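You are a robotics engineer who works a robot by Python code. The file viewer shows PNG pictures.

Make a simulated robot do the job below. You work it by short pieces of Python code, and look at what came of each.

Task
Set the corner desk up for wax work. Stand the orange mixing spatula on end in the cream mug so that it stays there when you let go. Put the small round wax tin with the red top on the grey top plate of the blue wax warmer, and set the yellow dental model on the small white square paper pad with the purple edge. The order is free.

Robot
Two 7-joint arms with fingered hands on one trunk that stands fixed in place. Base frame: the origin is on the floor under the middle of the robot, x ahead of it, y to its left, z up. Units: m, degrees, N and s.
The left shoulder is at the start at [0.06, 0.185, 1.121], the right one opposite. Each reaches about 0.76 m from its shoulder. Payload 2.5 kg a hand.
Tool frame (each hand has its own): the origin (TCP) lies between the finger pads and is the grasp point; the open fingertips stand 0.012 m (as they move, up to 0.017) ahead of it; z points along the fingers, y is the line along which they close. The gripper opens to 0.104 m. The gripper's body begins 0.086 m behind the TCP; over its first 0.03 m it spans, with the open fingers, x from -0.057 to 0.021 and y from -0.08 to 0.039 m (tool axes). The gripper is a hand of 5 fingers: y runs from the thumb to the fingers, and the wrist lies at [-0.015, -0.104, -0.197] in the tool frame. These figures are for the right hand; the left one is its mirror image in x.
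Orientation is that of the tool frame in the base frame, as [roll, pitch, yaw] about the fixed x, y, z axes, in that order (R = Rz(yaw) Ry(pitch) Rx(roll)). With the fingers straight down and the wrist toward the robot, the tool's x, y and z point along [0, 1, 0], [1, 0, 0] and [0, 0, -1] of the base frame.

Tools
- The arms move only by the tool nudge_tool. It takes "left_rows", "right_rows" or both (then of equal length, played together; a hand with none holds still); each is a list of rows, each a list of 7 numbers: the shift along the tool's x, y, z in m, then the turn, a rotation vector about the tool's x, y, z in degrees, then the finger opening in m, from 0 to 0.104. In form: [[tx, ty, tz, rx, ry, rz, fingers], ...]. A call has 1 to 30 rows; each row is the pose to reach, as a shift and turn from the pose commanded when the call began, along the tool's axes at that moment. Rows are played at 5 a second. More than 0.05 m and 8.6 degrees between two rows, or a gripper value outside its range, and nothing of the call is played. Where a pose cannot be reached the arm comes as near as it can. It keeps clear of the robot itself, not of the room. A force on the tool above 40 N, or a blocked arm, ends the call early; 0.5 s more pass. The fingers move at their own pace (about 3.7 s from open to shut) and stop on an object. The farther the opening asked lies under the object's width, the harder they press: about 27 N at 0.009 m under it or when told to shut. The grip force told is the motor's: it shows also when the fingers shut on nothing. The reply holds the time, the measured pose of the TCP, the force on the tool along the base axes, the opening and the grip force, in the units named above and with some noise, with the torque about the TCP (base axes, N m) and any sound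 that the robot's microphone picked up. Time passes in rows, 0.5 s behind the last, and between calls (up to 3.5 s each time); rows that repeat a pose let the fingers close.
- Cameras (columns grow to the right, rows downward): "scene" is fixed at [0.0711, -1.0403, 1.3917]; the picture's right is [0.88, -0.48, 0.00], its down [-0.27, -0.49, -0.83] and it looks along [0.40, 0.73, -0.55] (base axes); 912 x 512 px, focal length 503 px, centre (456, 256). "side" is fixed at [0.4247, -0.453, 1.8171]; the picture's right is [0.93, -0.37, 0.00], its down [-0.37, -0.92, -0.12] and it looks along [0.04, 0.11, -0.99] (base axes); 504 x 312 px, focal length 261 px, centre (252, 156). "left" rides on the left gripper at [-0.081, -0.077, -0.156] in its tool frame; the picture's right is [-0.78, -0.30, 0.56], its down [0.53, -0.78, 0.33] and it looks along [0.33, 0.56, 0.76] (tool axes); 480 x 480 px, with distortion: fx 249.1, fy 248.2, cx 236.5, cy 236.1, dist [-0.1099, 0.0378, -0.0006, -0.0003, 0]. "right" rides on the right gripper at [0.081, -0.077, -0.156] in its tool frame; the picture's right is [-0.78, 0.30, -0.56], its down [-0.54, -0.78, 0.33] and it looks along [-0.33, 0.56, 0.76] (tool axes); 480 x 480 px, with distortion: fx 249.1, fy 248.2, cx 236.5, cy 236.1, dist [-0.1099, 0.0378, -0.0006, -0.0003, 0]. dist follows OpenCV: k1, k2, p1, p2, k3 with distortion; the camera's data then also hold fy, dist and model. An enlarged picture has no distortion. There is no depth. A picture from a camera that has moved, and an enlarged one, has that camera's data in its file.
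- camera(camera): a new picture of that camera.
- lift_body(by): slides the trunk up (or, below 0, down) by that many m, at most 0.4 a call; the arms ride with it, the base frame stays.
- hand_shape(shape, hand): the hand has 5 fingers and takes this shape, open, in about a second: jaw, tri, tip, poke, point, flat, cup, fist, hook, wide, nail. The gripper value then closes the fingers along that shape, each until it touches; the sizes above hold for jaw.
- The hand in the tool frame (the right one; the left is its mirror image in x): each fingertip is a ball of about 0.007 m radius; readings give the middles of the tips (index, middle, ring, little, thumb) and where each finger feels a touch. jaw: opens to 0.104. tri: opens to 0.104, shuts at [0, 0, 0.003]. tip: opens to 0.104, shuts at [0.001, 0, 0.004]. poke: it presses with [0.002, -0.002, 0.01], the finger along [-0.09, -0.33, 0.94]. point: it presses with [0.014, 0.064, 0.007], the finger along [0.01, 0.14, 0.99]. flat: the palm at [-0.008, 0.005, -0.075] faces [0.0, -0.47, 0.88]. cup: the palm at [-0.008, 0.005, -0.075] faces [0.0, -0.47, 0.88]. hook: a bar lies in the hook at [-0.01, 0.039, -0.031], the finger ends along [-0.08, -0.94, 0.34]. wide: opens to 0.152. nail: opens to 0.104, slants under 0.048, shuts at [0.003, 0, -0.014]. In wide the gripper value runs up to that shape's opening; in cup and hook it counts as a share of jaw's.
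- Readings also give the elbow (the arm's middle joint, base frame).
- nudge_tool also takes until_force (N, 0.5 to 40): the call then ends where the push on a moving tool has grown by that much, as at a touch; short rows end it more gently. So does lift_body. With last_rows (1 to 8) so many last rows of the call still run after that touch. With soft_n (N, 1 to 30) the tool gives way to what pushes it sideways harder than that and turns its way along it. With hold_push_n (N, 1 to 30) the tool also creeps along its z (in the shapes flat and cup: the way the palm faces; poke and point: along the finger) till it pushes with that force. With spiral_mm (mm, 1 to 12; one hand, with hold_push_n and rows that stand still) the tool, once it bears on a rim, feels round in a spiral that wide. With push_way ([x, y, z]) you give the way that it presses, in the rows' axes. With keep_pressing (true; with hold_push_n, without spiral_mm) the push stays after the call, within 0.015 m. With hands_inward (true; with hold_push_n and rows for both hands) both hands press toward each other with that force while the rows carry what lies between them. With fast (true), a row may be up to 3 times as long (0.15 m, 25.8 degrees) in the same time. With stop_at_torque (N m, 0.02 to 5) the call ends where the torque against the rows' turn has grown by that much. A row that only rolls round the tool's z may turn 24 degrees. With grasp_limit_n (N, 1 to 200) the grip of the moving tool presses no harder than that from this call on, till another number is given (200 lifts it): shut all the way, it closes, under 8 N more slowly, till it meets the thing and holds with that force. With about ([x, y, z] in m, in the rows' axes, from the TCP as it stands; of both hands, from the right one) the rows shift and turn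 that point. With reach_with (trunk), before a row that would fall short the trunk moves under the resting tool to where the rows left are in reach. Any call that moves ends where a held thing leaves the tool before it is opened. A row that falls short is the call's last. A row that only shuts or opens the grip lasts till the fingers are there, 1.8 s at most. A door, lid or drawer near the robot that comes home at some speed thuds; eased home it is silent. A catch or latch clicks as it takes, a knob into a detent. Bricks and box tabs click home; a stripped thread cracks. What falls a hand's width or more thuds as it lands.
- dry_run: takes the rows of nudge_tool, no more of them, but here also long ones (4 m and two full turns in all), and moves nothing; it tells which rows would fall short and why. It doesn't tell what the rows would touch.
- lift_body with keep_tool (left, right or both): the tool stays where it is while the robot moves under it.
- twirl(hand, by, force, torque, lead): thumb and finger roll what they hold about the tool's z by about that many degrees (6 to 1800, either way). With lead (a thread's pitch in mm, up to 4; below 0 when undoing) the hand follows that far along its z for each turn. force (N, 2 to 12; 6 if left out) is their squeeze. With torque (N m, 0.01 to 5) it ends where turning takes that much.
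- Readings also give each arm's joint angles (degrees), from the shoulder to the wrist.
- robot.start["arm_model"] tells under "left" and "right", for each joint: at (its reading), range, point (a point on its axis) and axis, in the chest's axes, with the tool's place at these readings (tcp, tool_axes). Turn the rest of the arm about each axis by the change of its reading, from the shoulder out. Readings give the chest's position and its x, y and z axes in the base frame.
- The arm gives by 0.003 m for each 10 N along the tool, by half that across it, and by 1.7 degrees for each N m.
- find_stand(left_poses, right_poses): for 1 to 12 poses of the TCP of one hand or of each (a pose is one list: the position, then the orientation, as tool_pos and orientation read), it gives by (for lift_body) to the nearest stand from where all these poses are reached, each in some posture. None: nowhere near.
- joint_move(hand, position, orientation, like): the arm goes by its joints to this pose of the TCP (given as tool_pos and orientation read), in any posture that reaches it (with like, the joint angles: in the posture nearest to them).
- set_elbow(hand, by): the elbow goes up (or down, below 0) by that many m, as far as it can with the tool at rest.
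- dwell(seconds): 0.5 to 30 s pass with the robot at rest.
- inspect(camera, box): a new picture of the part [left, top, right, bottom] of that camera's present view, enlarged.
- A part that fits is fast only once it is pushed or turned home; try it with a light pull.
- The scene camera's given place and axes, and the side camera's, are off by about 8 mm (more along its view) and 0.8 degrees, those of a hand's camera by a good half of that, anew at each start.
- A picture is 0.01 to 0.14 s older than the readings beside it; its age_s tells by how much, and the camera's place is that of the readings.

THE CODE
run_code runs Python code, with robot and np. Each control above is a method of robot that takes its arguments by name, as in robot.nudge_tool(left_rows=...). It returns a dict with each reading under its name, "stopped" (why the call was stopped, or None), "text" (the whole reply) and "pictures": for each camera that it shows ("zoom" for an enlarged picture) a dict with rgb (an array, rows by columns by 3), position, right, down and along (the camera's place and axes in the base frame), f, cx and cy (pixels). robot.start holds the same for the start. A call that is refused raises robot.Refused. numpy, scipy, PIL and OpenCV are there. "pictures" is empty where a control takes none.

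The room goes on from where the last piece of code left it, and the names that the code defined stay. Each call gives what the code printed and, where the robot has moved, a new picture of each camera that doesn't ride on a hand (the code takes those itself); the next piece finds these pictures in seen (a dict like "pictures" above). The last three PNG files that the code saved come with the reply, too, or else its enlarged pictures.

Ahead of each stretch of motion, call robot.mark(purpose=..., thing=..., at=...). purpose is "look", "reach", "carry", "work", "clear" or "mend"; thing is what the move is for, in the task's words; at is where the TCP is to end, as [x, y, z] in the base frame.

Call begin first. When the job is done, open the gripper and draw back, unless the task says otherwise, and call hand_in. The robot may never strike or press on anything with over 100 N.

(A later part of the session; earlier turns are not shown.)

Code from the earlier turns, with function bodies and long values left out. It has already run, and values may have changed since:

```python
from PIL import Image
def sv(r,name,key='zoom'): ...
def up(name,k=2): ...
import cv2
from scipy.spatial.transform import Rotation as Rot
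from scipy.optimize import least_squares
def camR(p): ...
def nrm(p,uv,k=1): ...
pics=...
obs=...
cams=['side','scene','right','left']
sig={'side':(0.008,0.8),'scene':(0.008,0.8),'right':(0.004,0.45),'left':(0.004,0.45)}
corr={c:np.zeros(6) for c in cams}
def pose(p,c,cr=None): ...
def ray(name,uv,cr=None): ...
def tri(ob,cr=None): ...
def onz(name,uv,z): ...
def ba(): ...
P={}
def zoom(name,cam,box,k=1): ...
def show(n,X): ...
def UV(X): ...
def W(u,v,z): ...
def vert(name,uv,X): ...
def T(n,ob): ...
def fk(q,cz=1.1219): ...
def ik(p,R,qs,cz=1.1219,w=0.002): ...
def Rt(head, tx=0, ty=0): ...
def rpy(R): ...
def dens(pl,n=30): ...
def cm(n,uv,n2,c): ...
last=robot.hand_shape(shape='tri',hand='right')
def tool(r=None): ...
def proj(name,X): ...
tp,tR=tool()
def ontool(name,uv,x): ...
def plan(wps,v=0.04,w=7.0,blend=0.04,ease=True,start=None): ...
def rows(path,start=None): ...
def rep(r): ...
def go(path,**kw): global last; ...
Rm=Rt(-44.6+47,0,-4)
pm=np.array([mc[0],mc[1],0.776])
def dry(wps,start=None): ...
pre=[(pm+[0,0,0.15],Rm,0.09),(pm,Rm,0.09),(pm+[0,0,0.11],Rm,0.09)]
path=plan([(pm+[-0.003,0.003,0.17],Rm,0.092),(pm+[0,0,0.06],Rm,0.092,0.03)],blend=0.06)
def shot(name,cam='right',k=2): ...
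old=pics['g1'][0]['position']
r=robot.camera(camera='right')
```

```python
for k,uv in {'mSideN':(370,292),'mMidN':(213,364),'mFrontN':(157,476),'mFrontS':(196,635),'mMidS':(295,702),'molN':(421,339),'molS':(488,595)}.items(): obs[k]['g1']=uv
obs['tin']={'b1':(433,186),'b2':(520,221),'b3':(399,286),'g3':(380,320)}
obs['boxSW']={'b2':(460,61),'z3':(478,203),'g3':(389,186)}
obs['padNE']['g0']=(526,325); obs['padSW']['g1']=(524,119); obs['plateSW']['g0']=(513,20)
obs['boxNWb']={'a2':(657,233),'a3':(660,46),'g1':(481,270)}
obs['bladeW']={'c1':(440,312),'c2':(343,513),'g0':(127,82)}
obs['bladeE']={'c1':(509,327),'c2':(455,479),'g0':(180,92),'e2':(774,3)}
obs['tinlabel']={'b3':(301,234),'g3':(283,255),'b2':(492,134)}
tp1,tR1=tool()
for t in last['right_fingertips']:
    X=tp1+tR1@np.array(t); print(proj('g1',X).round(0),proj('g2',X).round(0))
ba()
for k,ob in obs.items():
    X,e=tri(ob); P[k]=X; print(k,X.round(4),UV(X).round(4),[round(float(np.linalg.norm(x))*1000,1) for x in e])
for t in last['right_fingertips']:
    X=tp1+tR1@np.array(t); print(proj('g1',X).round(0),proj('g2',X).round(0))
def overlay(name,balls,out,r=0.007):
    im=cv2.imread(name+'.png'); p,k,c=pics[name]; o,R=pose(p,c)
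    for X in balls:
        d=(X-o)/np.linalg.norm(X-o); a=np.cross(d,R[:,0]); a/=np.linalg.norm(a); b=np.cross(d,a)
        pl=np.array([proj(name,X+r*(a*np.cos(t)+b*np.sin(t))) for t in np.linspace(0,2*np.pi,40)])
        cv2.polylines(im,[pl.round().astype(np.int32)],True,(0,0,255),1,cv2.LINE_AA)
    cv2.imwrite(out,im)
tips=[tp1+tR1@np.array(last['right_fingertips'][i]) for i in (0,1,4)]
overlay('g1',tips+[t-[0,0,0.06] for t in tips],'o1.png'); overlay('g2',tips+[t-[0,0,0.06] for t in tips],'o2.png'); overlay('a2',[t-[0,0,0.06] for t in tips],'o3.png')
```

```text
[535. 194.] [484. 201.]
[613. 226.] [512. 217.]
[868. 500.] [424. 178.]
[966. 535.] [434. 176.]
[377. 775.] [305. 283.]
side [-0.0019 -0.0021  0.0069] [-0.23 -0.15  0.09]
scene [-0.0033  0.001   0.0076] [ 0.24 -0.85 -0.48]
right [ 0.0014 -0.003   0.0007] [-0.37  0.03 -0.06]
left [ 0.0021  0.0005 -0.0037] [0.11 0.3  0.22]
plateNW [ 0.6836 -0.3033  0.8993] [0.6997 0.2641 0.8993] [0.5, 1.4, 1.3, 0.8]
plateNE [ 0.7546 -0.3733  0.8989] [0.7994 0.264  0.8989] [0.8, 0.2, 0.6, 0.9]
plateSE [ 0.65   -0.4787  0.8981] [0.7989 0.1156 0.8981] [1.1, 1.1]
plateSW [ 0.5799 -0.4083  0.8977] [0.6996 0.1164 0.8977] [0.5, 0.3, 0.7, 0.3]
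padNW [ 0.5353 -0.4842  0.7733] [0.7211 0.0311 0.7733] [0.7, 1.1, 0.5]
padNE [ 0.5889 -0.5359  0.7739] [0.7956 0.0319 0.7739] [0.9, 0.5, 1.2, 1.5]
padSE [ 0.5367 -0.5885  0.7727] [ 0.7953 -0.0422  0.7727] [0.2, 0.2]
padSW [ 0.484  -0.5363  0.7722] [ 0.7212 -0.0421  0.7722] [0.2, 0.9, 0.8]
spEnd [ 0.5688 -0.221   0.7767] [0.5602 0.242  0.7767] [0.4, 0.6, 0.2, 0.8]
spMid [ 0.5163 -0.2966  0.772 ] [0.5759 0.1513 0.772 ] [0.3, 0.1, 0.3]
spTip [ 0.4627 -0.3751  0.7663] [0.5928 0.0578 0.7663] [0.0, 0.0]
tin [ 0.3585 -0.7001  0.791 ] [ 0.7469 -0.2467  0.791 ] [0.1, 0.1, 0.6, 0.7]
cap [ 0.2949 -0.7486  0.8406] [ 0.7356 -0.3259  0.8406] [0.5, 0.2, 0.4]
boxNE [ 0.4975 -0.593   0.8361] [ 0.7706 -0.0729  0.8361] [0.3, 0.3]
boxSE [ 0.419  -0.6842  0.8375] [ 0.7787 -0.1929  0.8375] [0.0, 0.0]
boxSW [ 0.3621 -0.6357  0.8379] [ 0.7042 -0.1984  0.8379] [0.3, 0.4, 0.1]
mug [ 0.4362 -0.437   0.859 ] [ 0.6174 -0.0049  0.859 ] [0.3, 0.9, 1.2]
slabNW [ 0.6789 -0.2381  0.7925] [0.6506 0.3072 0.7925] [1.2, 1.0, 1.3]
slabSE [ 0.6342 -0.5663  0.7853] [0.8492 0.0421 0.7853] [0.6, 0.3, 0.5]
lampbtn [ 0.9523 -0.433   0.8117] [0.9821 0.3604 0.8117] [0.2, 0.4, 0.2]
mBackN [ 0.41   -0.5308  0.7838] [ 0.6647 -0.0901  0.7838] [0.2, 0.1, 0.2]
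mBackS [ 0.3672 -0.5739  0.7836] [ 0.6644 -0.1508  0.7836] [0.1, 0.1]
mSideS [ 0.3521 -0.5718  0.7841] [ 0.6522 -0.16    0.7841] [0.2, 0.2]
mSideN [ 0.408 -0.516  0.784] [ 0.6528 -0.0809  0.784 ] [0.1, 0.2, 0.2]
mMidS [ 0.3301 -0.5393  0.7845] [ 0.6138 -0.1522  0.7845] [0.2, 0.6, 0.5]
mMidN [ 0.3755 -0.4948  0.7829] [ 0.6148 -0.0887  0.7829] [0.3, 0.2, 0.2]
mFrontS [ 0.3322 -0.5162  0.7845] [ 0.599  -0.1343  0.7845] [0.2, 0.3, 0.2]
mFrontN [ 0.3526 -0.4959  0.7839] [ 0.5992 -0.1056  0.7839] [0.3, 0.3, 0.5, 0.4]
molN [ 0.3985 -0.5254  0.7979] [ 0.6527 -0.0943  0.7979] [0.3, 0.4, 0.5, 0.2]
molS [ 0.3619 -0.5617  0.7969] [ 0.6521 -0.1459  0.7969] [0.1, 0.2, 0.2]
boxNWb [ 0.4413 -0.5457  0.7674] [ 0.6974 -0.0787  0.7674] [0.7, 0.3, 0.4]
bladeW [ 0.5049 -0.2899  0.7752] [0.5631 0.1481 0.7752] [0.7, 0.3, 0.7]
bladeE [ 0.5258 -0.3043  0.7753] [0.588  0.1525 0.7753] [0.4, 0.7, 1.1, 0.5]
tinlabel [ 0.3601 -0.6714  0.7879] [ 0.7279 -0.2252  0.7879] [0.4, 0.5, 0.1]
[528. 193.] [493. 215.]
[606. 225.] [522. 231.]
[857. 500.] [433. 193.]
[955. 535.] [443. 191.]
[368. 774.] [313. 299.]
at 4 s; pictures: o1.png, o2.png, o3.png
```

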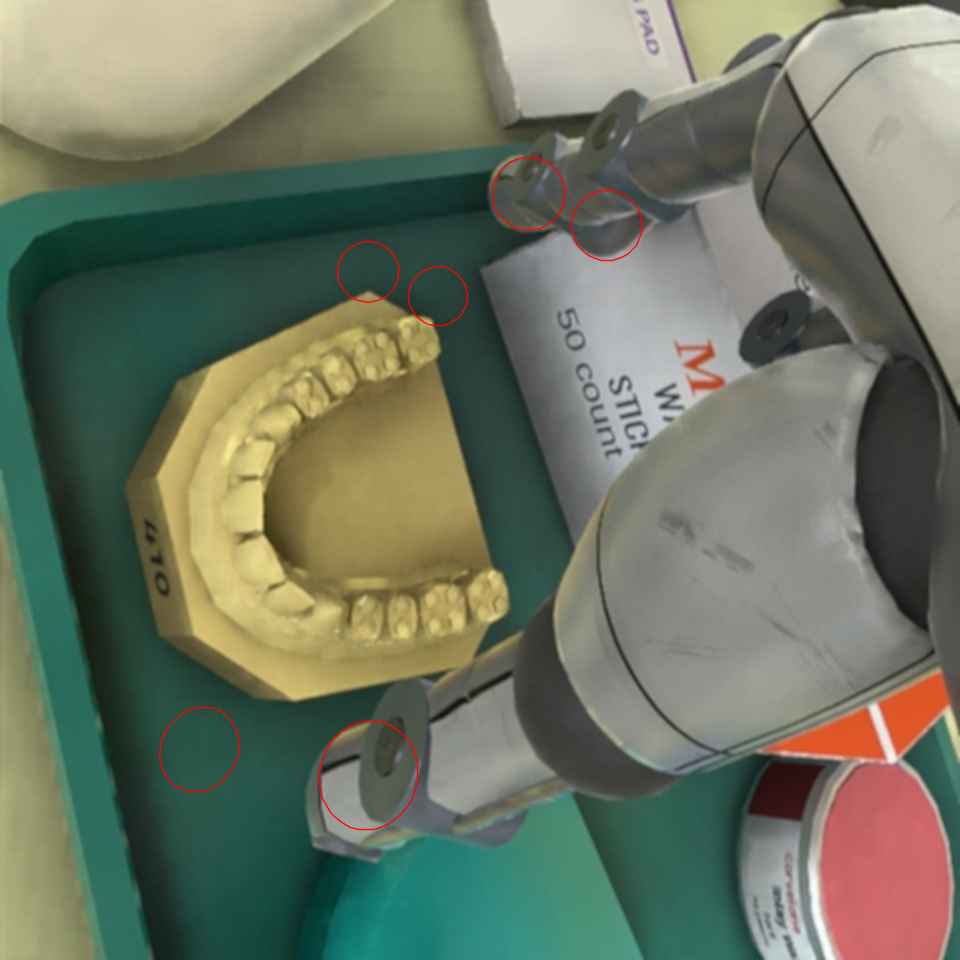

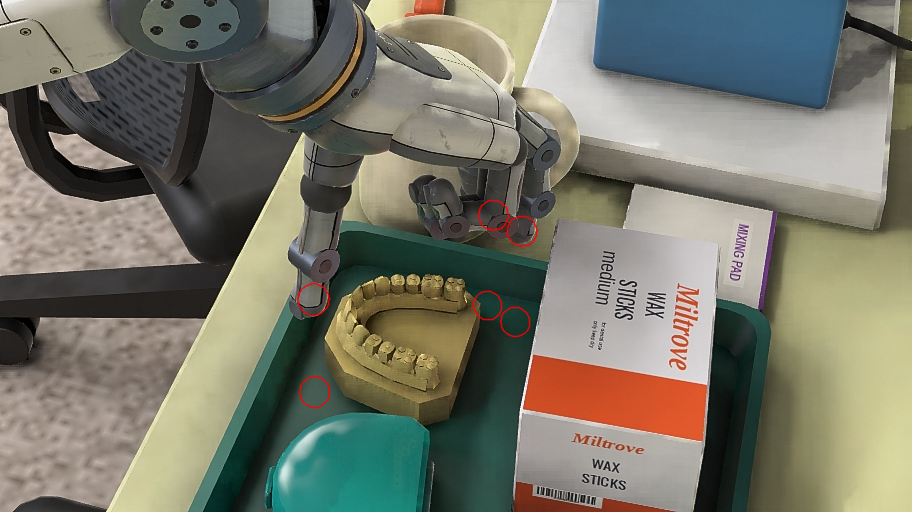

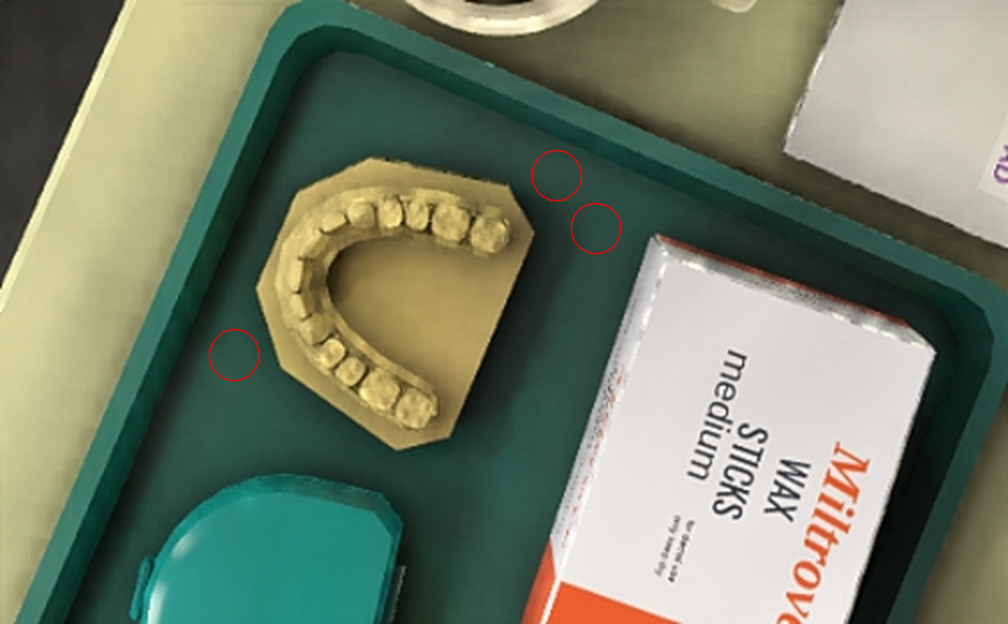

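```python
tips0=[[0.009, 0.0583, 0.0035], [-0.0082, 0.0595, 0.0031],[0.0001, -0.0587, 0.0018]]
known=[('f1',(593,445),tp+tR@np.array(tips0[1]),0.0015),('f1',(309,481),tp+tR@np.array(tips0[2]),0.003),
       ('g2',(521,229),tips[1],0.0015),('g2',(307,303),tips[2],0.003),('g1',(525,194),tips[0],0.001),('g1',(606,220),tips[1],0.001),('g1',(360,790),tips[2],0.002)]
lt=np.array(robot.start['left_tool_pos']); lR=Rot.from_euler('xyz',robot.start['left_orientation'],degrees=True).as_matrix()
grp={n:'r0' for n in ['z6','z7','r0','a3','b3','c2']}; grp.update({n:'r1' for n in ['g0','g1','g3']})
gcorr={}
def pose(p,c,cr=None):
    d=(cr or corr)[c]+p.get('extra',0); R=camR(p)
    return np.array(p['position'])+R@d[:3], R@Rot.from_rotvec(d[3:]).as_matrix()
def ba2():
    keys=list(obs); gs=sorted(set(grp.values()))
    O=[(i,n,nrm(pics[n][0],uv,pics[n][1]),max(2.0/(pics[n][0]['f']*pics[n][1]),0.0006)) for i,k in enumerate(keys) for n,uv in obs[k].items()]
    K=[(n,nrm(pics[n][0],uv,pics[n][1]),X,s) for n,uv,X,s in known]
    names=set(o[1] for o in O)|set(k[0] for k in K); m=24+6*len(gs)
    def f(x):
        cr={c:x[6*i:6*i+6] for i,c in enumerate(cams)}; r=[]
        for n,g in grp.items(): pics[n][0]['extra']=x[24+6*gs.index(g):30+6*gs.index(g)].copy()
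        ps={n:pose(pics[n][0],pics[n][2],cr) for n in names}; Xs=x[m:].reshape(-1,3)
        for i,n,nv,s in O:
            o,R=ps[n]; d=R.T@(Xs[i]-o); r+=list((d[:2]/d[2]-nv)/s)
        for n,nv,X,s in K:
            o,R=ps[n]; d=R.T@(X-o); r+=list((d[:2]-nv*d[2])/s)
        for c in cams: r+=list(cr[c][:3]/(sig[c][0]/1.5))+list(np.degrees(cr[c][3:])/(sig[c][1]/1.5))
        for j in range(len(gs)): r+=list(x[24+6*j:27+6*j]/0.0007)+list(np.degrees(x[27+6*j:30+6*j])/0.1)
        return np.array(r)
    x0=np.concatenate([corr[c] for c in cams]+[np.zeros(6*len(gs))]+[tri(obs[k])[0] for k in keys])
    s=least_squares(f,x0,x_scale=0.01,loss='soft_l1',f_scale=2); f(s.x)
    for i,c in enumerate(cams): corr[c]=s.x[6*i:6*i+6]; print(c,corr[c][:3].round(4),np.degrees(corr[c][3:]).round(2))
    sd=np.sqrt(np.diag(np.linalg.inv(s.jac.T@s.jac)))[m:].reshape(-1,3)
    print('rms',np.sqrt((s.fun**2).mean()))
    for i,k in enumerate(keys): P[k]=s.x[m:].reshape(-1,3)[i].copy(); print(k,P[k].round(4),UV(P[k]).round(4),(sd[i]*1000).round(1))
ba2()
show('model bottom',vert('g1',(127,487),P['mFrontN'])); show('model bottom',vert('g1',(160,635),P['mFrontS']))
```

```text
side [-0.0009 -0.0014  0.0074] [-0.21 -0.15  0.17]
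scene [-0.002   0.0015  0.0076] [ 0.25 -0.84 -0.35]
right [ 0.0021 -0.0029  0.0015] [-0.34 -0.01 -0.03]
left [ 0.002  -0.     -0.0037] [0.12 0.35 0.2 ]
rms 0.49095377869531753
plateNW [ 0.6849 -0.3046  0.899 ] [0.7015 0.264  0.899 ] [1.8 1.3 1.9]
plateNE [ 0.7555 -0.3744  0.8987] [0.8008 0.2639 0.8987] [1.9 1.4 1.9]
plateSE [ 0.6505 -0.4794  0.8974] [0.7998 0.1154 0.8974] [1.7 1.4 2.3]
plateSW [ 0.5807 -0.4091  0.8972] [0.7007 0.1164 0.8972] [1.4 1.  1.3]
padNW [ 0.5363 -0.4849  0.7731] [0.7223 0.0313 0.7731] [1.5 1.1 2.1]
padNE [ 0.5895 -0.5368  0.7735] [0.7967 0.0317 0.7735] [1.6 1.2 1.9]
padSE [ 0.5372 -0.5892  0.7725] [ 0.7962 -0.0424  0.7725] [1.7 1.7 3.2]
padSW [ 0.4846 -0.5372  0.7721] [ 0.7223 -0.0423  0.7721] [1.5 1.1 2. ]
spEnd [ 0.5699 -0.2219  0.7763] [0.5616 0.2422 0.7763] [1.8 1.3 2.6]
spMid [ 0.517  -0.2973  0.7716] [0.5769 0.1513 0.7716] [1.6 1.1 3.1]
spTip [ 0.4635 -0.3757  0.7654] [0.5939 0.0579 0.7654] [1.5 1.1 3.5]
tin [ 0.3591 -0.7006  0.7905] [ 0.7477 -0.2467  0.7905] [1.  1.1 1.3]
cap [ 0.2954 -0.7491  0.8403] [ 0.7363 -0.3259  0.8403] [1.2 1.3 1.6]
boxNE [ 0.4982 -0.5938  0.8356] [ 0.7717 -0.073   0.8356] [1.5 1.3 2.2]
boxSE [ 0.4196 -0.6848  0.837 ] [ 0.7796 -0.193   0.837 ] [1.4 1.3 2.1]
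boxSW [ 0.3631 -0.6362  0.8372] [ 0.7053 -0.1981  0.8372] [0.9 1.  1.2]
mug [ 0.4366 -0.4377  0.8581] [ 0.6182 -0.0051  0.8581] [1.2 1.  1.8]
slabNW [ 0.6808 -0.2383  0.7903] [0.652  0.3084 0.7903] [2.3 1.4 3.2]
slabSE [ 0.6349 -0.5673  0.7846] [0.8504 0.0419 0.7846] [1.6 1.3 2. ]
lampbtn [ 0.9539 -0.4341  0.8109] [0.9839 0.3607 0.8109] [3.4 2.  2.7]
mBackN [ 0.4106 -0.5315  0.7836] [ 0.6656 -0.0901  0.7836] [0.9 0.8 1.3]
mBackS [ 0.3679 -0.5744  0.7833] [ 0.6653 -0.1507  0.7833] [1.  0.9 1.4]
mSideS [ 0.3527 -0.5723  0.7839] [ 0.653  -0.1598  0.7839] [1.  0.9 1.4]
mSideN [ 0.4086 -0.5166  0.7837] [ 0.6537 -0.0809  0.7837] [1.  0.9 1.5]
mMidS [ 0.3311 -0.5397  0.7842] [ 0.6147 -0.1518  0.7842] [0.9 0.8 1.3]
mMidN [ 0.376  -0.4953  0.7828] [ 0.6155 -0.0886  0.7828] [1.  0.9 1.7]
mFrontS [ 0.333  -0.5167  0.7843] [ 0.5999 -0.134   0.7843] [0.9 0.8 1.3]
mFrontN [ 0.3532 -0.4966  0.7838] [ 0.6002 -0.1056  0.7838] [0.9 0.8 1.3]
molN [ 0.3992 -0.526   0.7976] [ 0.6536 -0.0942  0.7976] [0.9 0.8 1.2]
molS [ 0.3626 -0.5623  0.7967] [ 0.653  -0.1457  0.7967] [0.9 0.8 1.2]
boxNWb [ 0.4417 -0.5464  0.7672] [ 0.6982 -0.0789  0.7672] [1.1 1.  1.6]
bladeW [ 0.5062 -0.2904  0.7739] [0.5644 0.1486 0.7739] [1.4 1.  1.8]
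bladeE [ 0.5263 -0.3052  0.7752] [0.589  0.1523 0.7752] [1.3 1.  1.8]
tinlabel [ 0.3607 -0.6719  0.7876] [ 0.7286 -0.2251  0.7876] [1.  1.2 1.5]
model bottom [ 0.3529 -0.4969  0.768 ] uv [ 0.6002 -0.1061  0.768 ]
model bottom [ 0.3332 -0.5166  0.7675] uv [ 0.6    -0.1338  0.7675]
at 4 s; pictures: none, as the robot has not moved
```

```python
mc=(P['mFrontS']+P['mMidS']+P['mSideN']+P['mBackN'])/4
pm=np.array([mc[0],mc[1],0.783])+0.001*Rm[:,1]
robot.mark(purpose='reach',thing='yellow dental model',at=[float(x) for x in pm])
path=plan([(pm+[0,0,0.03],Rm,0.092),(pm,Rm,0.092)],v=0.008,blend=0.01,ease=False)
go(path,until_force=5)
zoom('h1','right',[150,170,350,390],2); zoom('h2','scene',[410,300,570,430])
```

```text
time: 6.4
right_tool_pos: [0.3717, -0.5252, 0.7828]
right_orientation: [-180.0, 3.8, 92.6]
right_wrist_force: [-0.4, -0.4, -0.5]
right_ft_torque: [0.05, -0.03, 0.05]
right_width: 0.0946
right_gripper_force: 0.1
right_shape: tri
right_fingertips: [[0.0083, 0.0504, 0.0063], [-0.0093, 0.0533, 0.0042], [-0.0259, -0.0067, -0.0547], [-0.0358, -0.0081, -0.0628], [0.0008, -0.0541, 0.0034]]
right_joint angles: [-8.0, 46.9, 34.8, 81.5, 60.8, -68.5, -35.7]
right_elbow: [0.0521, -0.3874, 0.9447]
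right joints allow a turn about the tool's z of: [170.0, -60.0]
chest position: [-0.0004, 0.0001, 1.1217]
stopped: None uv [ 0.6334 -0.113   0.7828]
err mm [-0.2  0.9 -0.2] deg [0.2  0.01 0.2 ]
at 6 s; pictures: scene, side, h1.png, h2.png
```

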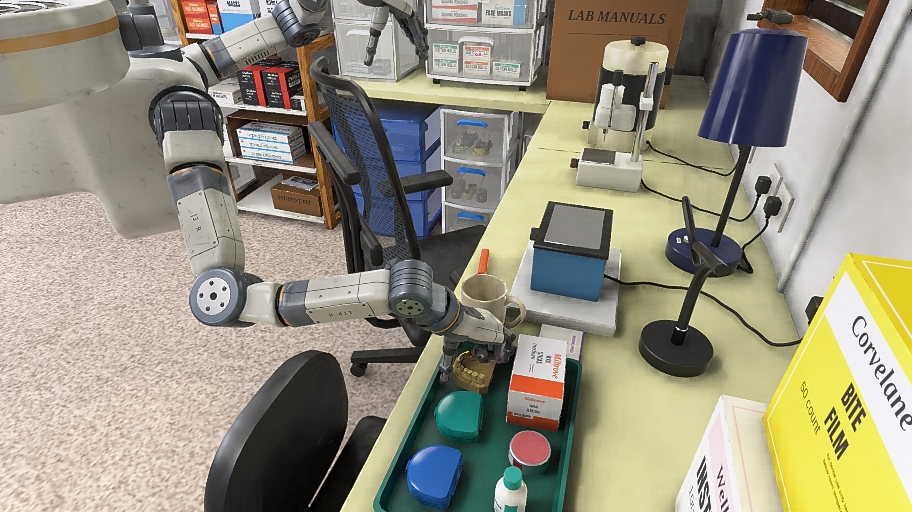

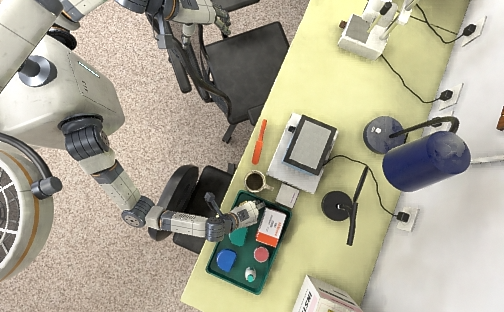

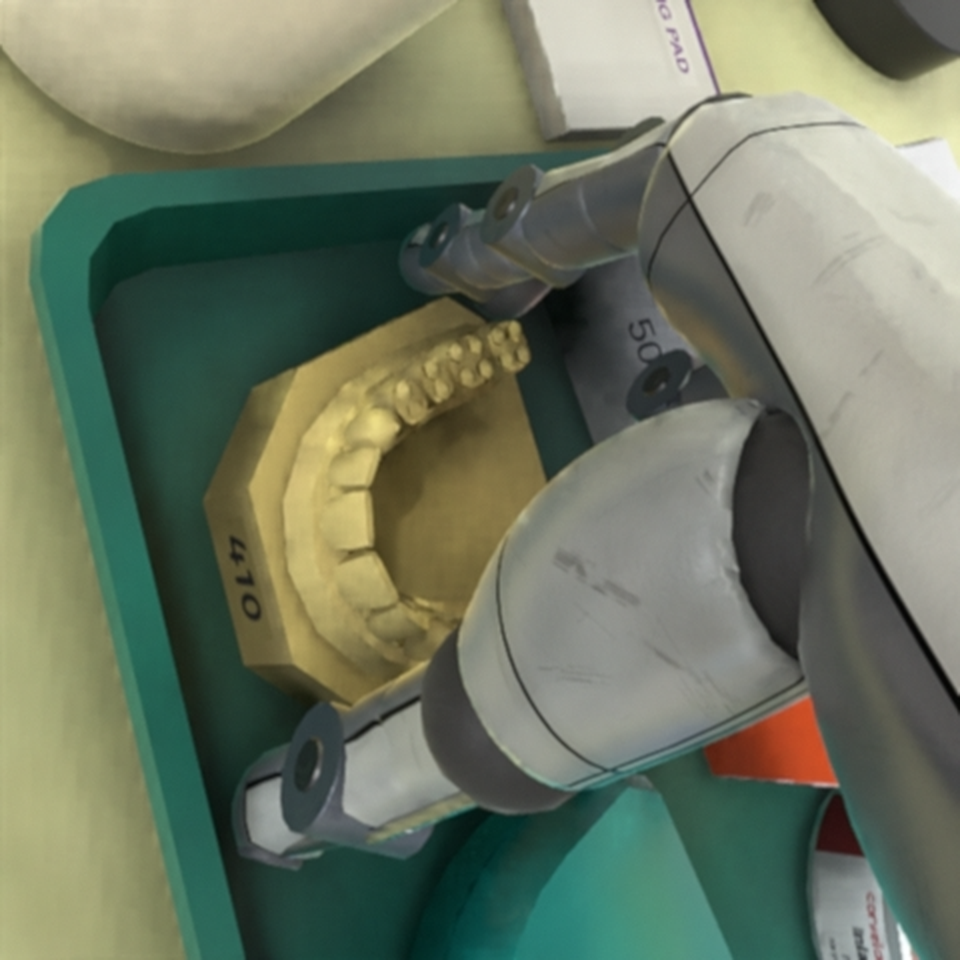

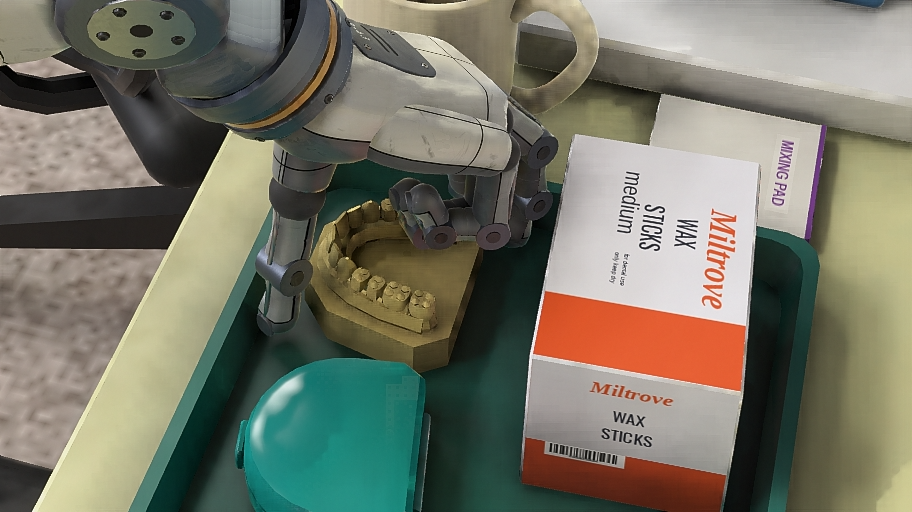

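```python
for k,uv in {'mSideN':(447,298),'mMidN':(299,368),'mFrontN':(250,491),'mFrontS':(297,662),'molN':(510,346)}.items(): print(k,uv,proj('h1',P[k]).round(0))
go([(pm,Rm,0.06)],grasp_limit_n=15)
zoom('i1','right',[150,170,350,390],2); zoom('i2','scene',[410,300,570,430])
```

```text
mSideN (447, 298) [445. 296.]
mMidN (299, 368) [294. 369.]
mFrontN (250, 491) [246. 486.]
mFrontS (297, 662) [293. 665.]
molN (510, 346) [511. 343.]
time: 7.7
right_tool_pos: [0.3715, -0.5253, 0.7828]
right_orientation: [-179.9, 3.8, 92.6]
right_wrist_force: [-0.3, 0.1, 0.2]
right_mean force: [0.13, 0.05, -0.08]
right_ft_torque: [-0.02, -0.01, -0.04]
right_width: 0.0748
right_gripper_force: 14.9
right_shape: tri
right_fingertips: [[0.0091, 0.0433, 0.0038], [-0.0089, 0.0438, 0.004], [-0.0262, -0.0069, -0.0616], [-0.0358, -0.0075, -0.0669], [0.0006, -0.0435, 0.004]]
right_touch: [[0.0068, 0.0382, 0.0055], [-0.0084, 0.0402, 0.004], -, -, [0.0005, -0.0388, 0.0043]]
right_joint angles: [-8.0, 46.9, 34.8, 81.5, 60.8, -68.5, -35.7]
right_elbow: [0.0521, -0.3874, 0.9447]
right joints allow a turn about the tool's z of: [170.0, -60.0]
chest position: [-0.0004, 0.0001, 1.1217]
stopped: None uv [ 0.6334 -0.1132  0.7828]
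err mm [-0.4  0.8 -0.2] deg [0.2  0.11 0.19]
at 8 s; pictures: scene, side, i1.png, i2.png
```

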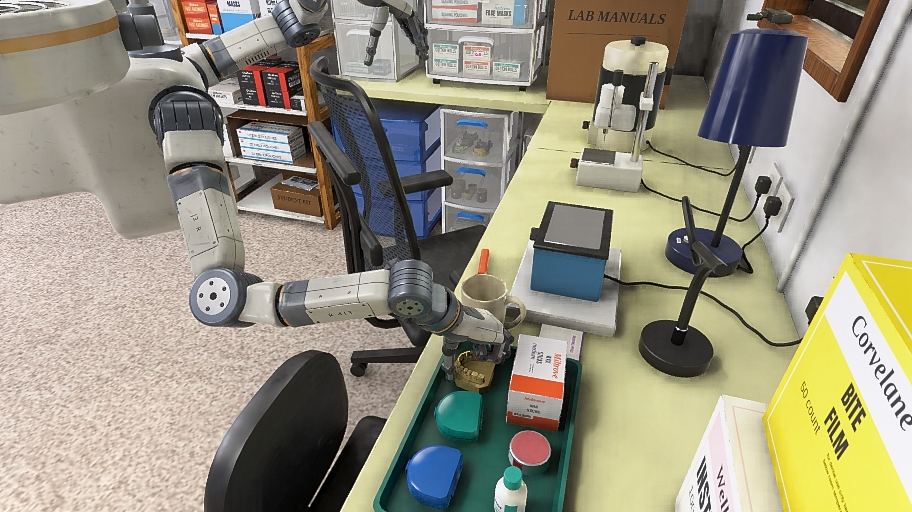

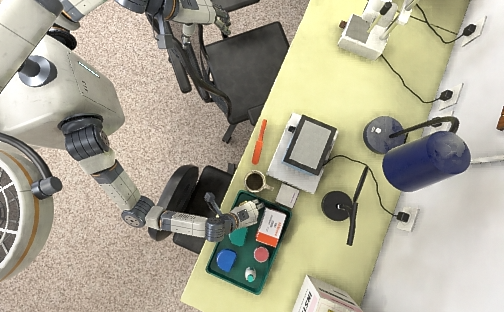

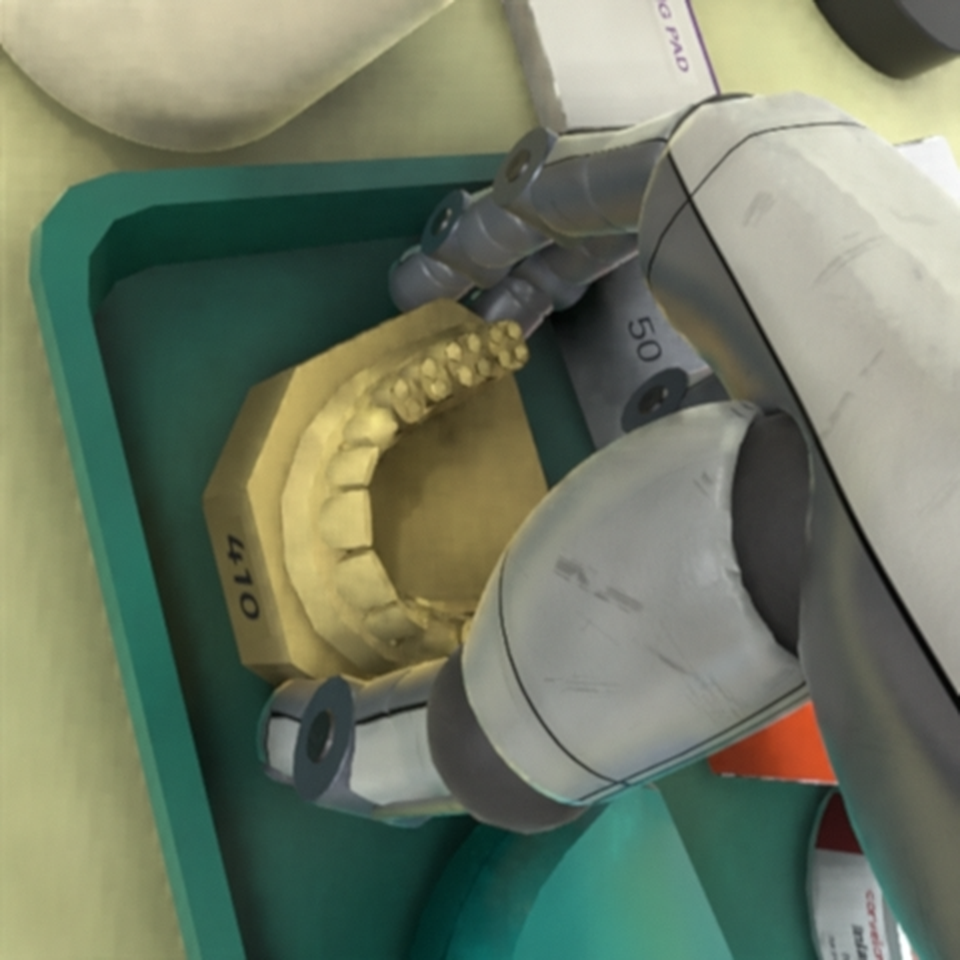

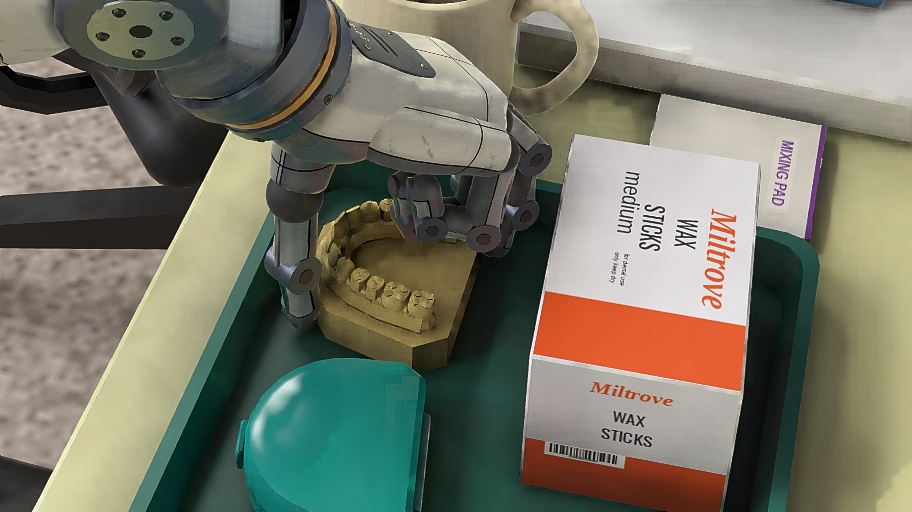

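```python
tpg,tRg=tool()
poly=np.array([P[k] for k in ['mBackN','mSideN','mMidN','mFrontN','mFrontS','mMidS','mSideS','mBackS']])
padc=np.mean([P[k] for k in ['padNW','padNE','padSE','padSW']],0); show('pad',padc)
Rp=Rt(-18,0,-4); dR=Rp@Rm.T
rel=np.array([UV(dR@(x-tpg)) for x in poly]); ctr=(rel.max(0)+rel.min(0))/2; print(rel.max(0)-rel.min(0),ctr,rel.mean(0))
pu=UV(padc); pp=W(pu[0]-ctr[0],pu[1]-ctr[1],0.7828+(0.7728-0.7675)); show('place',pp)
robot.mark(purpose='carry',thing='yellow dental model',at=[float(x) for x in pp])
path=plan([(np.r_[pm[:2],0.905],Rm,0.06,0.02),(np.r_[pp[:2],0.905],Rp,0.06),(pp+[0,0,0.03],Rp,0.06,0.018)],v=0.025,blend=0.03)
for p,R,g in path: print(UV(p).round(3))
print(dry(path))
```

```text
pad [ 0.5369 -0.537   0.7728] uv [ 0.7594 -0.0054  0.7728]
[0.07686726 0.07982828 0.00150185] [-0.00018164 -0.0106774   0.00078984] [-0.00232134 -0.00661913  0.00090295]
place [ 0.5445 -0.5296  0.7881] uv [0.7595 0.0053 0.7881]
[ 0.634 -0.113  0.788]
[ 0.634 -0.113  0.803]
[ 0.634 -0.113  0.823]
[ 0.634 -0.113  0.843]
[ 0.634 -0.113  0.862]
[ 0.634 -0.113  0.882]
[ 0.639 -0.109  0.897]
[ 0.65  -0.098  0.904]
[ 0.667 -0.082  0.905]
[ 0.685 -0.065  0.905]
[ 0.703 -0.048  0.905]
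[ 0.721 -0.031  0.905]
[ 0.739 -0.014  0.905]
[ 0.752 -0.001  0.9  ]
[0.759 0.005 0.889]
[0.76  0.005 0.872]
[0.76  0.005 0.854]
[0.76  0.005 0.836]
[0.76  0.005 0.823]
[0.76  0.005 0.818]
every row is in reach
at 8 s; pictures: scene, side
```

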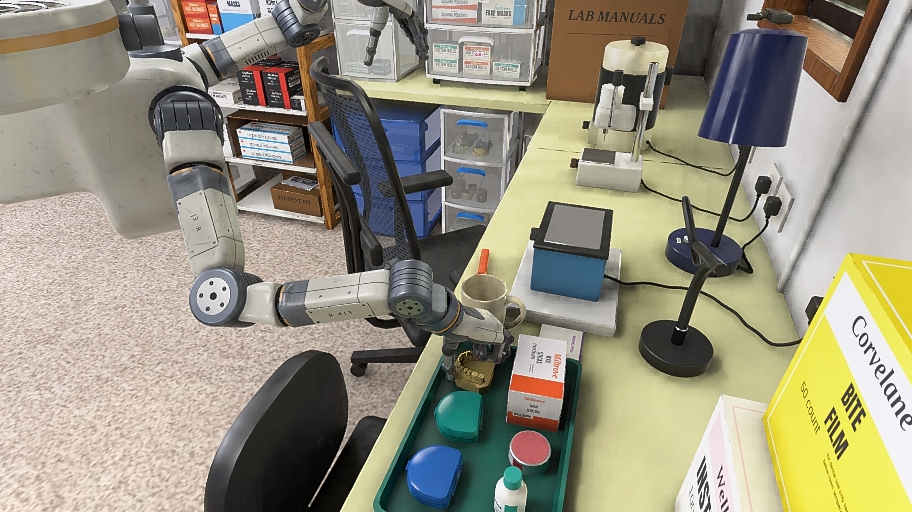

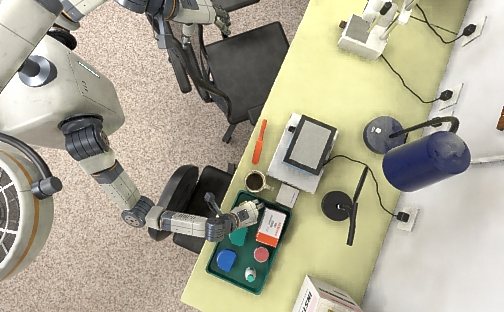

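```python
Rp=Rt(-26,0,-4); dR=Rp@Rm.T
rel=np.array([UV(dR@(x-tpg)) for x in poly]); ctr=0.5*((rel.max(0)+rel.min(0))/2+rel.mean(0))
pp=W(pu[0]-ctr[0],pu[1]-ctr[1],0.788); show('place',pp)
robot.mark(purpose='carry',thing='yellow dental model',at=[float(x) for x in pp])
path=plan([(np.r_[pm[:2],0.905],Rm,0.06,0.022),(np.r_[pp[:2],0.905],Rp,0.06),(pp+[0,0,0.025],Rp,0.06,0.02)],v=0.028,blend=0.035)
go(path)
shot('j0'); zoom('j1','right',[150,170,350,390],2); zoom('j2','scene',[470,250,630,380])
```

```text
place [ 0.5438 -0.5323  0.788 ] uv [0.761  0.0028 0.788 ]
time: 12.0
right_tool_pos: [0.5433, -0.5318, 0.8114]
right_orientation: [-179.8, 3.7, 64.1]
right_wrist_force: [0.2, -0.5, -0.7]
right_ft_torque: [0.0, -0.01, -0.02]
right_width: 0.0747
right_gripper_force: 15.2
right_shape: tri
right_fingertips: [[0.0091, 0.0433, 0.0038], [-0.0089, 0.0438, 0.004], [-0.0258, -0.0044, -0.0649], [-0.0375, -0.0046, -0.071], [0.0006, -0.0435, 0.004]]
right_touch: [[0.0067, 0.0382, 0.0044], [-0.007, 0.0399, 0.0039], -, -, [-0.0001, -0.0384, 0.0037]]
right_joint angles: [47.1, 45.0, -12.8, 44.5, 33.9, -58.2, 2.6]
right_elbow: [0.2144, -0.3723, 1.0042]
right joints allow a turn about the tool's z of: [50.0, -20.0]
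chest position: [-0.0003, 0.0, 1.1217]
stopped: None uv [0.7602 0.0028 0.8114]
err mm [-0.5  0.5 -1.6] deg [0.36 0.05 0.09]
at 12 s; pictures: scene, side, j0.png, j1.png, j2.png
```

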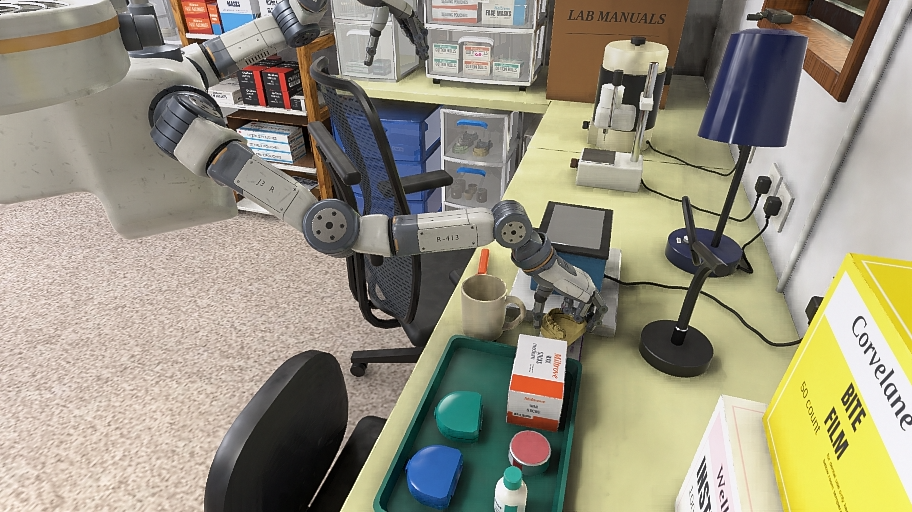

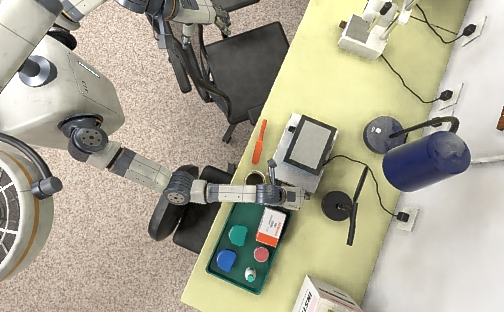

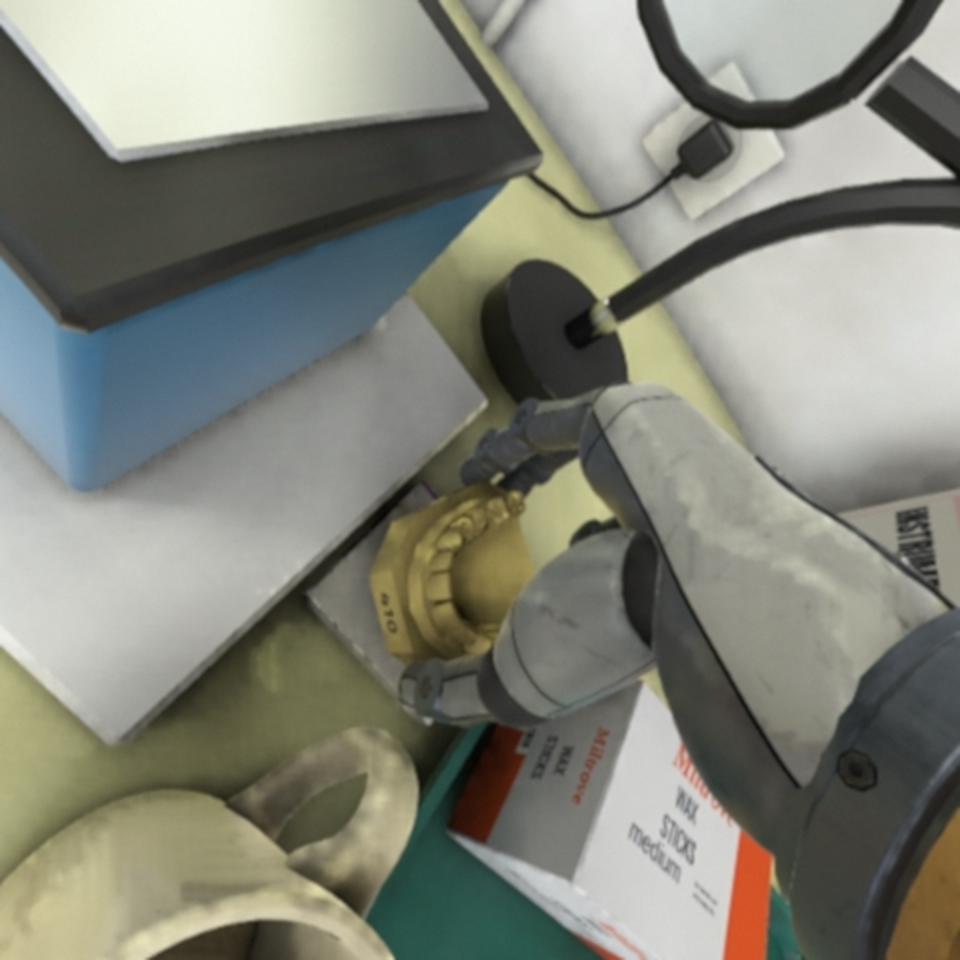

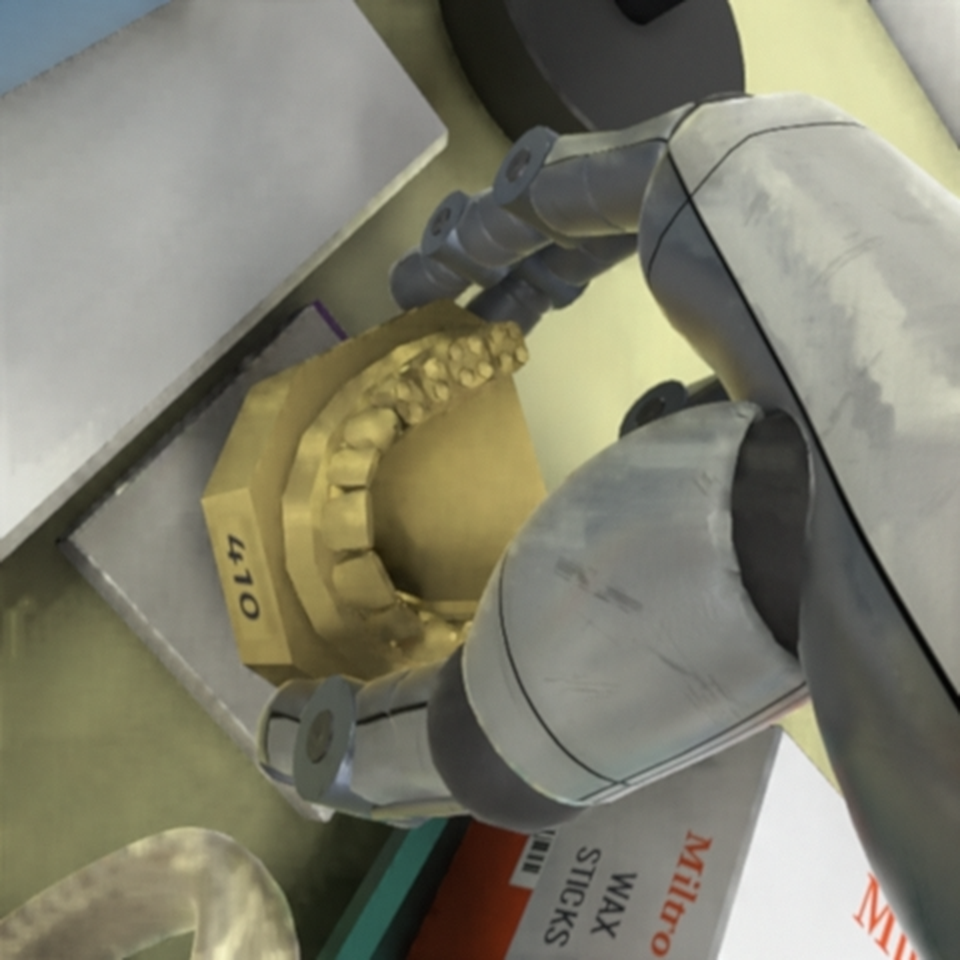

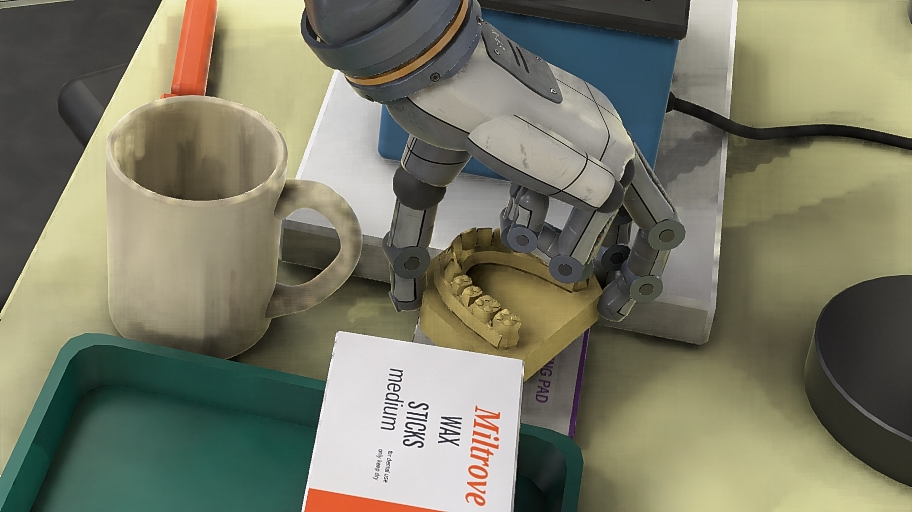

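```python
for k,n,uv in [('padNW','j1',(63,541)),('padNE','j1',(319,302)),('padSW','j1',(328,822)),('slabSE','j1',(447,135)),('plateSW','j0',(120,151)),('plateSE','j0',(488,104))]:
    print(k,uv,proj(n,P[k]).round(0)); obs[k][n]=uv
for k,uv in {'mSideN':(447,298),'mMidN':(299,368),'mFrontN':(250,491),'mFrontS':(297,662),'molN':(510,346)}.items(): obs[k]['h1']=uv
grp.update({'j0':'r3','j1':'r3','h1':'r2'})
ba2()
```

```text
padNW (63, 541) [ 73. 542.]
padNE (319, 302) [315. 302.]
padSW (328, 822) [325. 819.]
slabSE (447, 135) [440. 134.]
plateSW (120, 151) [109. 157.]
plateSE (488, 104) [484. 107.]
side [-0.0003 -0.0014  0.0069] [-0.2  -0.16  0.21]
scene [-0.0028  0.0022  0.0071] [ 0.3  -0.79 -0.39]
right [ 0.0014 -0.0027  0.0013] [-0.26  0.11  0.  ]
left [ 0.0018 -0.0001 -0.0039] [0.17 0.34 0.2 ]
rms 0.5281792071835277
plateNW [ 0.6853 -0.3047  0.8992] [0.7019 0.2642 0.8992] [1.7 1.2 1.9]
plateNE [ 0.7558 -0.3747  0.8991] [0.8012 0.2639 0.8991] [1.8 1.3 1.8]
plateSE [ 0.6508 -0.4795  0.8983] [0.8001 0.1156 0.8983] [1.5 1.1 1.2]
plateSW [ 0.5813 -0.4097  0.8976] [0.7015 0.1164 0.8976] [1.3 0.9 1.2]
padNW [ 0.5368 -0.4835  0.7714] [0.7218 0.0327 0.7714] [1.  0.9 1.8]
padNE [ 0.5896 -0.537   0.774 ] [0.7969 0.0316 0.774 ] [1.2 1.1 1.6]
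padSE [ 0.5373 -0.5894  0.7728] [ 0.7964 -0.0424  0.7728] [1.6 1.6 3.1]
padSW [ 0.4844 -0.5371  0.7728] [ 0.722  -0.0423  0.7728] [1.  0.9 1.3]
spEnd [ 0.5703 -0.222   0.7765] [0.5619 0.2424 0.7765] [1.7 1.2 2.5]
spMid [ 0.5174 -0.2974  0.7717] [0.5772 0.1515 0.7717] [1.6 1.1 3.1]
spTip [ 0.4639 -0.3758  0.7654] [0.5941 0.0581 0.7654] [1.5 1.1 3.5]
tin [ 0.3592 -0.7008  0.7904] [ 0.7479 -0.2468  0.7904] [0.9 0.9 1.2]
cap [ 0.2954 -0.7493  0.8401] [ 0.7364 -0.3261  0.8401] [1.1 1.2 1.5]
boxNE [ 0.4984 -0.5939  0.8355] [ 0.7719 -0.073   0.8355] [1.4 1.3 2.1]
boxSE [ 0.4197 -0.685   0.8369] [ 0.7798 -0.1931  0.8369] [1.3 1.2 2. ]
boxSW [ 0.3631 -0.6364  0.837 ] [ 0.7054 -0.1981  0.837 ] [0.8 0.9 1.1]
mug [ 0.4368 -0.4378  0.858 ] [ 0.6184 -0.005   0.858 ] [1.1 1.  1.8]
slabNW [ 0.6813 -0.2384  0.7906] [0.6525 0.3086 0.7906] [2.3 1.4 3.1]
slabSE [ 0.6345 -0.5678  0.786 ] [0.8505 0.0413 0.786 ] [1.3 1.2 1.5]
lampbtn [ 0.9542 -0.4345  0.8117] [0.9845 0.3607 0.8117] [3.2 1.9 2.5]
mBackN [ 0.4108 -0.5316  0.7835] [ 0.6658 -0.0901  0.7835] [0.9 0.7 1.2]
mBackS [ 0.3681 -0.5745  0.7831] [ 0.6655 -0.1507  0.7831] [0.9 0.9 1.4]
mSideS [ 0.3529 -0.5724  0.7836] [ 0.6532 -0.1598  0.7836] [0.9 0.9 1.4]
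mSideN [ 0.4088 -0.5167  0.7837] [ 0.6539 -0.0808  0.7837] [0.9 0.8 1.3]
mMidS [ 0.3313 -0.5397  0.7839] [ 0.6149 -0.1517  0.7839] [0.8 0.8 1.2]
mMidN [ 0.3761 -0.4951  0.7836] [ 0.6154 -0.0884  0.7836] [0.9 0.8 1.5]
mFrontS [ 0.3334 -0.5166  0.7841] [ 0.6002 -0.1337  0.7841] [0.8 0.8 1.2]
mFrontN [ 0.3533 -0.4967  0.7836] [ 0.6004 -0.1056  0.7836] [0.8 0.7 1.2]
molN [ 0.3994 -0.5261  0.7971] [ 0.6538 -0.0941  0.7971] [0.8 0.7 1.1]
molS [ 0.3628 -0.5624  0.7964] [ 0.6532 -0.1457  0.7964] [0.8 0.8 1.1]
boxNWb [ 0.4419 -0.5465  0.7674] [ 0.6984 -0.0788  0.7674] [1.  0.9 1.5]
bladeW [ 0.5067 -0.2905  0.7739] [0.5647 0.1489 0.7739] [1.3 0.9 1.7]
bladeE [ 0.5267 -0.3053  0.7753] [0.5894 0.1525 0.7753] [1.3 0.9 1.7]
tinlabel [ 0.3608 -0.672   0.7875] [ 0.7287 -0.2251  0.7875] [0.9 1.1 1.4]
at 12 s; pictures: none, as the robot has not moved
```

```python
path=[(np.r_[pp[:2],z],Rp,0.06) for z in [0.808,0.803,0.798,0.795,0.7925,0.7905,0.789,0.7875,0.786,0.7845]]
go(path,until_force=2.5)
zoom('k1','right',[150,170,350,390],2); zoom('k2','scene',[470,250,630,380])
```

```text
time: 14.5
right_tool_pos: [0.5439, -0.5316, 0.7863]
right_orientation: [-179.8, 4.0, 64.1]
right_wrist_force: [-0.2, -0.9, 0.6]
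right_ft_torque: [-0.03, 0.0, -0.02]
right_width: 0.0743
right_gripper_force: 15.0
right_shape: tri
right_fingertips: [[0.0081, 0.0441, 0.004], [-0.0089, 0.0438, 0.004], [-0.0258, -0.0044, -0.0649], [-0.0375, -0.0046, -0.071], [0.0006, -0.0435, 0.004]]
right_touch: [[0.0063, 0.0378, 0.0049], [-0.0077, 0.0403, 0.0036], -, -, [-0.0005, -0.0379, 0.0044]]
right_joint angles: [47.2, 43.2, -13.0, 39.7, 33.7, -53.8, 1.0]
right_elbow: [0.2196, -0.3626, 1.0011]
right joints allow a turn about the tool's z of: [50.0, -20.0]
chest position: [-0.0004, 0.0001, 1.1217]
stopped in row 10 (right hand): the force on the tool changed by as much as was asked; the commanded pose now lies on the row's line, as far along as the tool got
stopped: stopped in row 10 (right hand): the force on the tool changed by as much as was asked; the commanded pose now lies on the row's line, as far along as the tool got uv [0.7605 0.0034 0.7863]
err mm [0.1 0.7 1.8] deg [0.09 0.18 0.09]
at 15 s; pictures: scene, side, k1.png, k2.png
```

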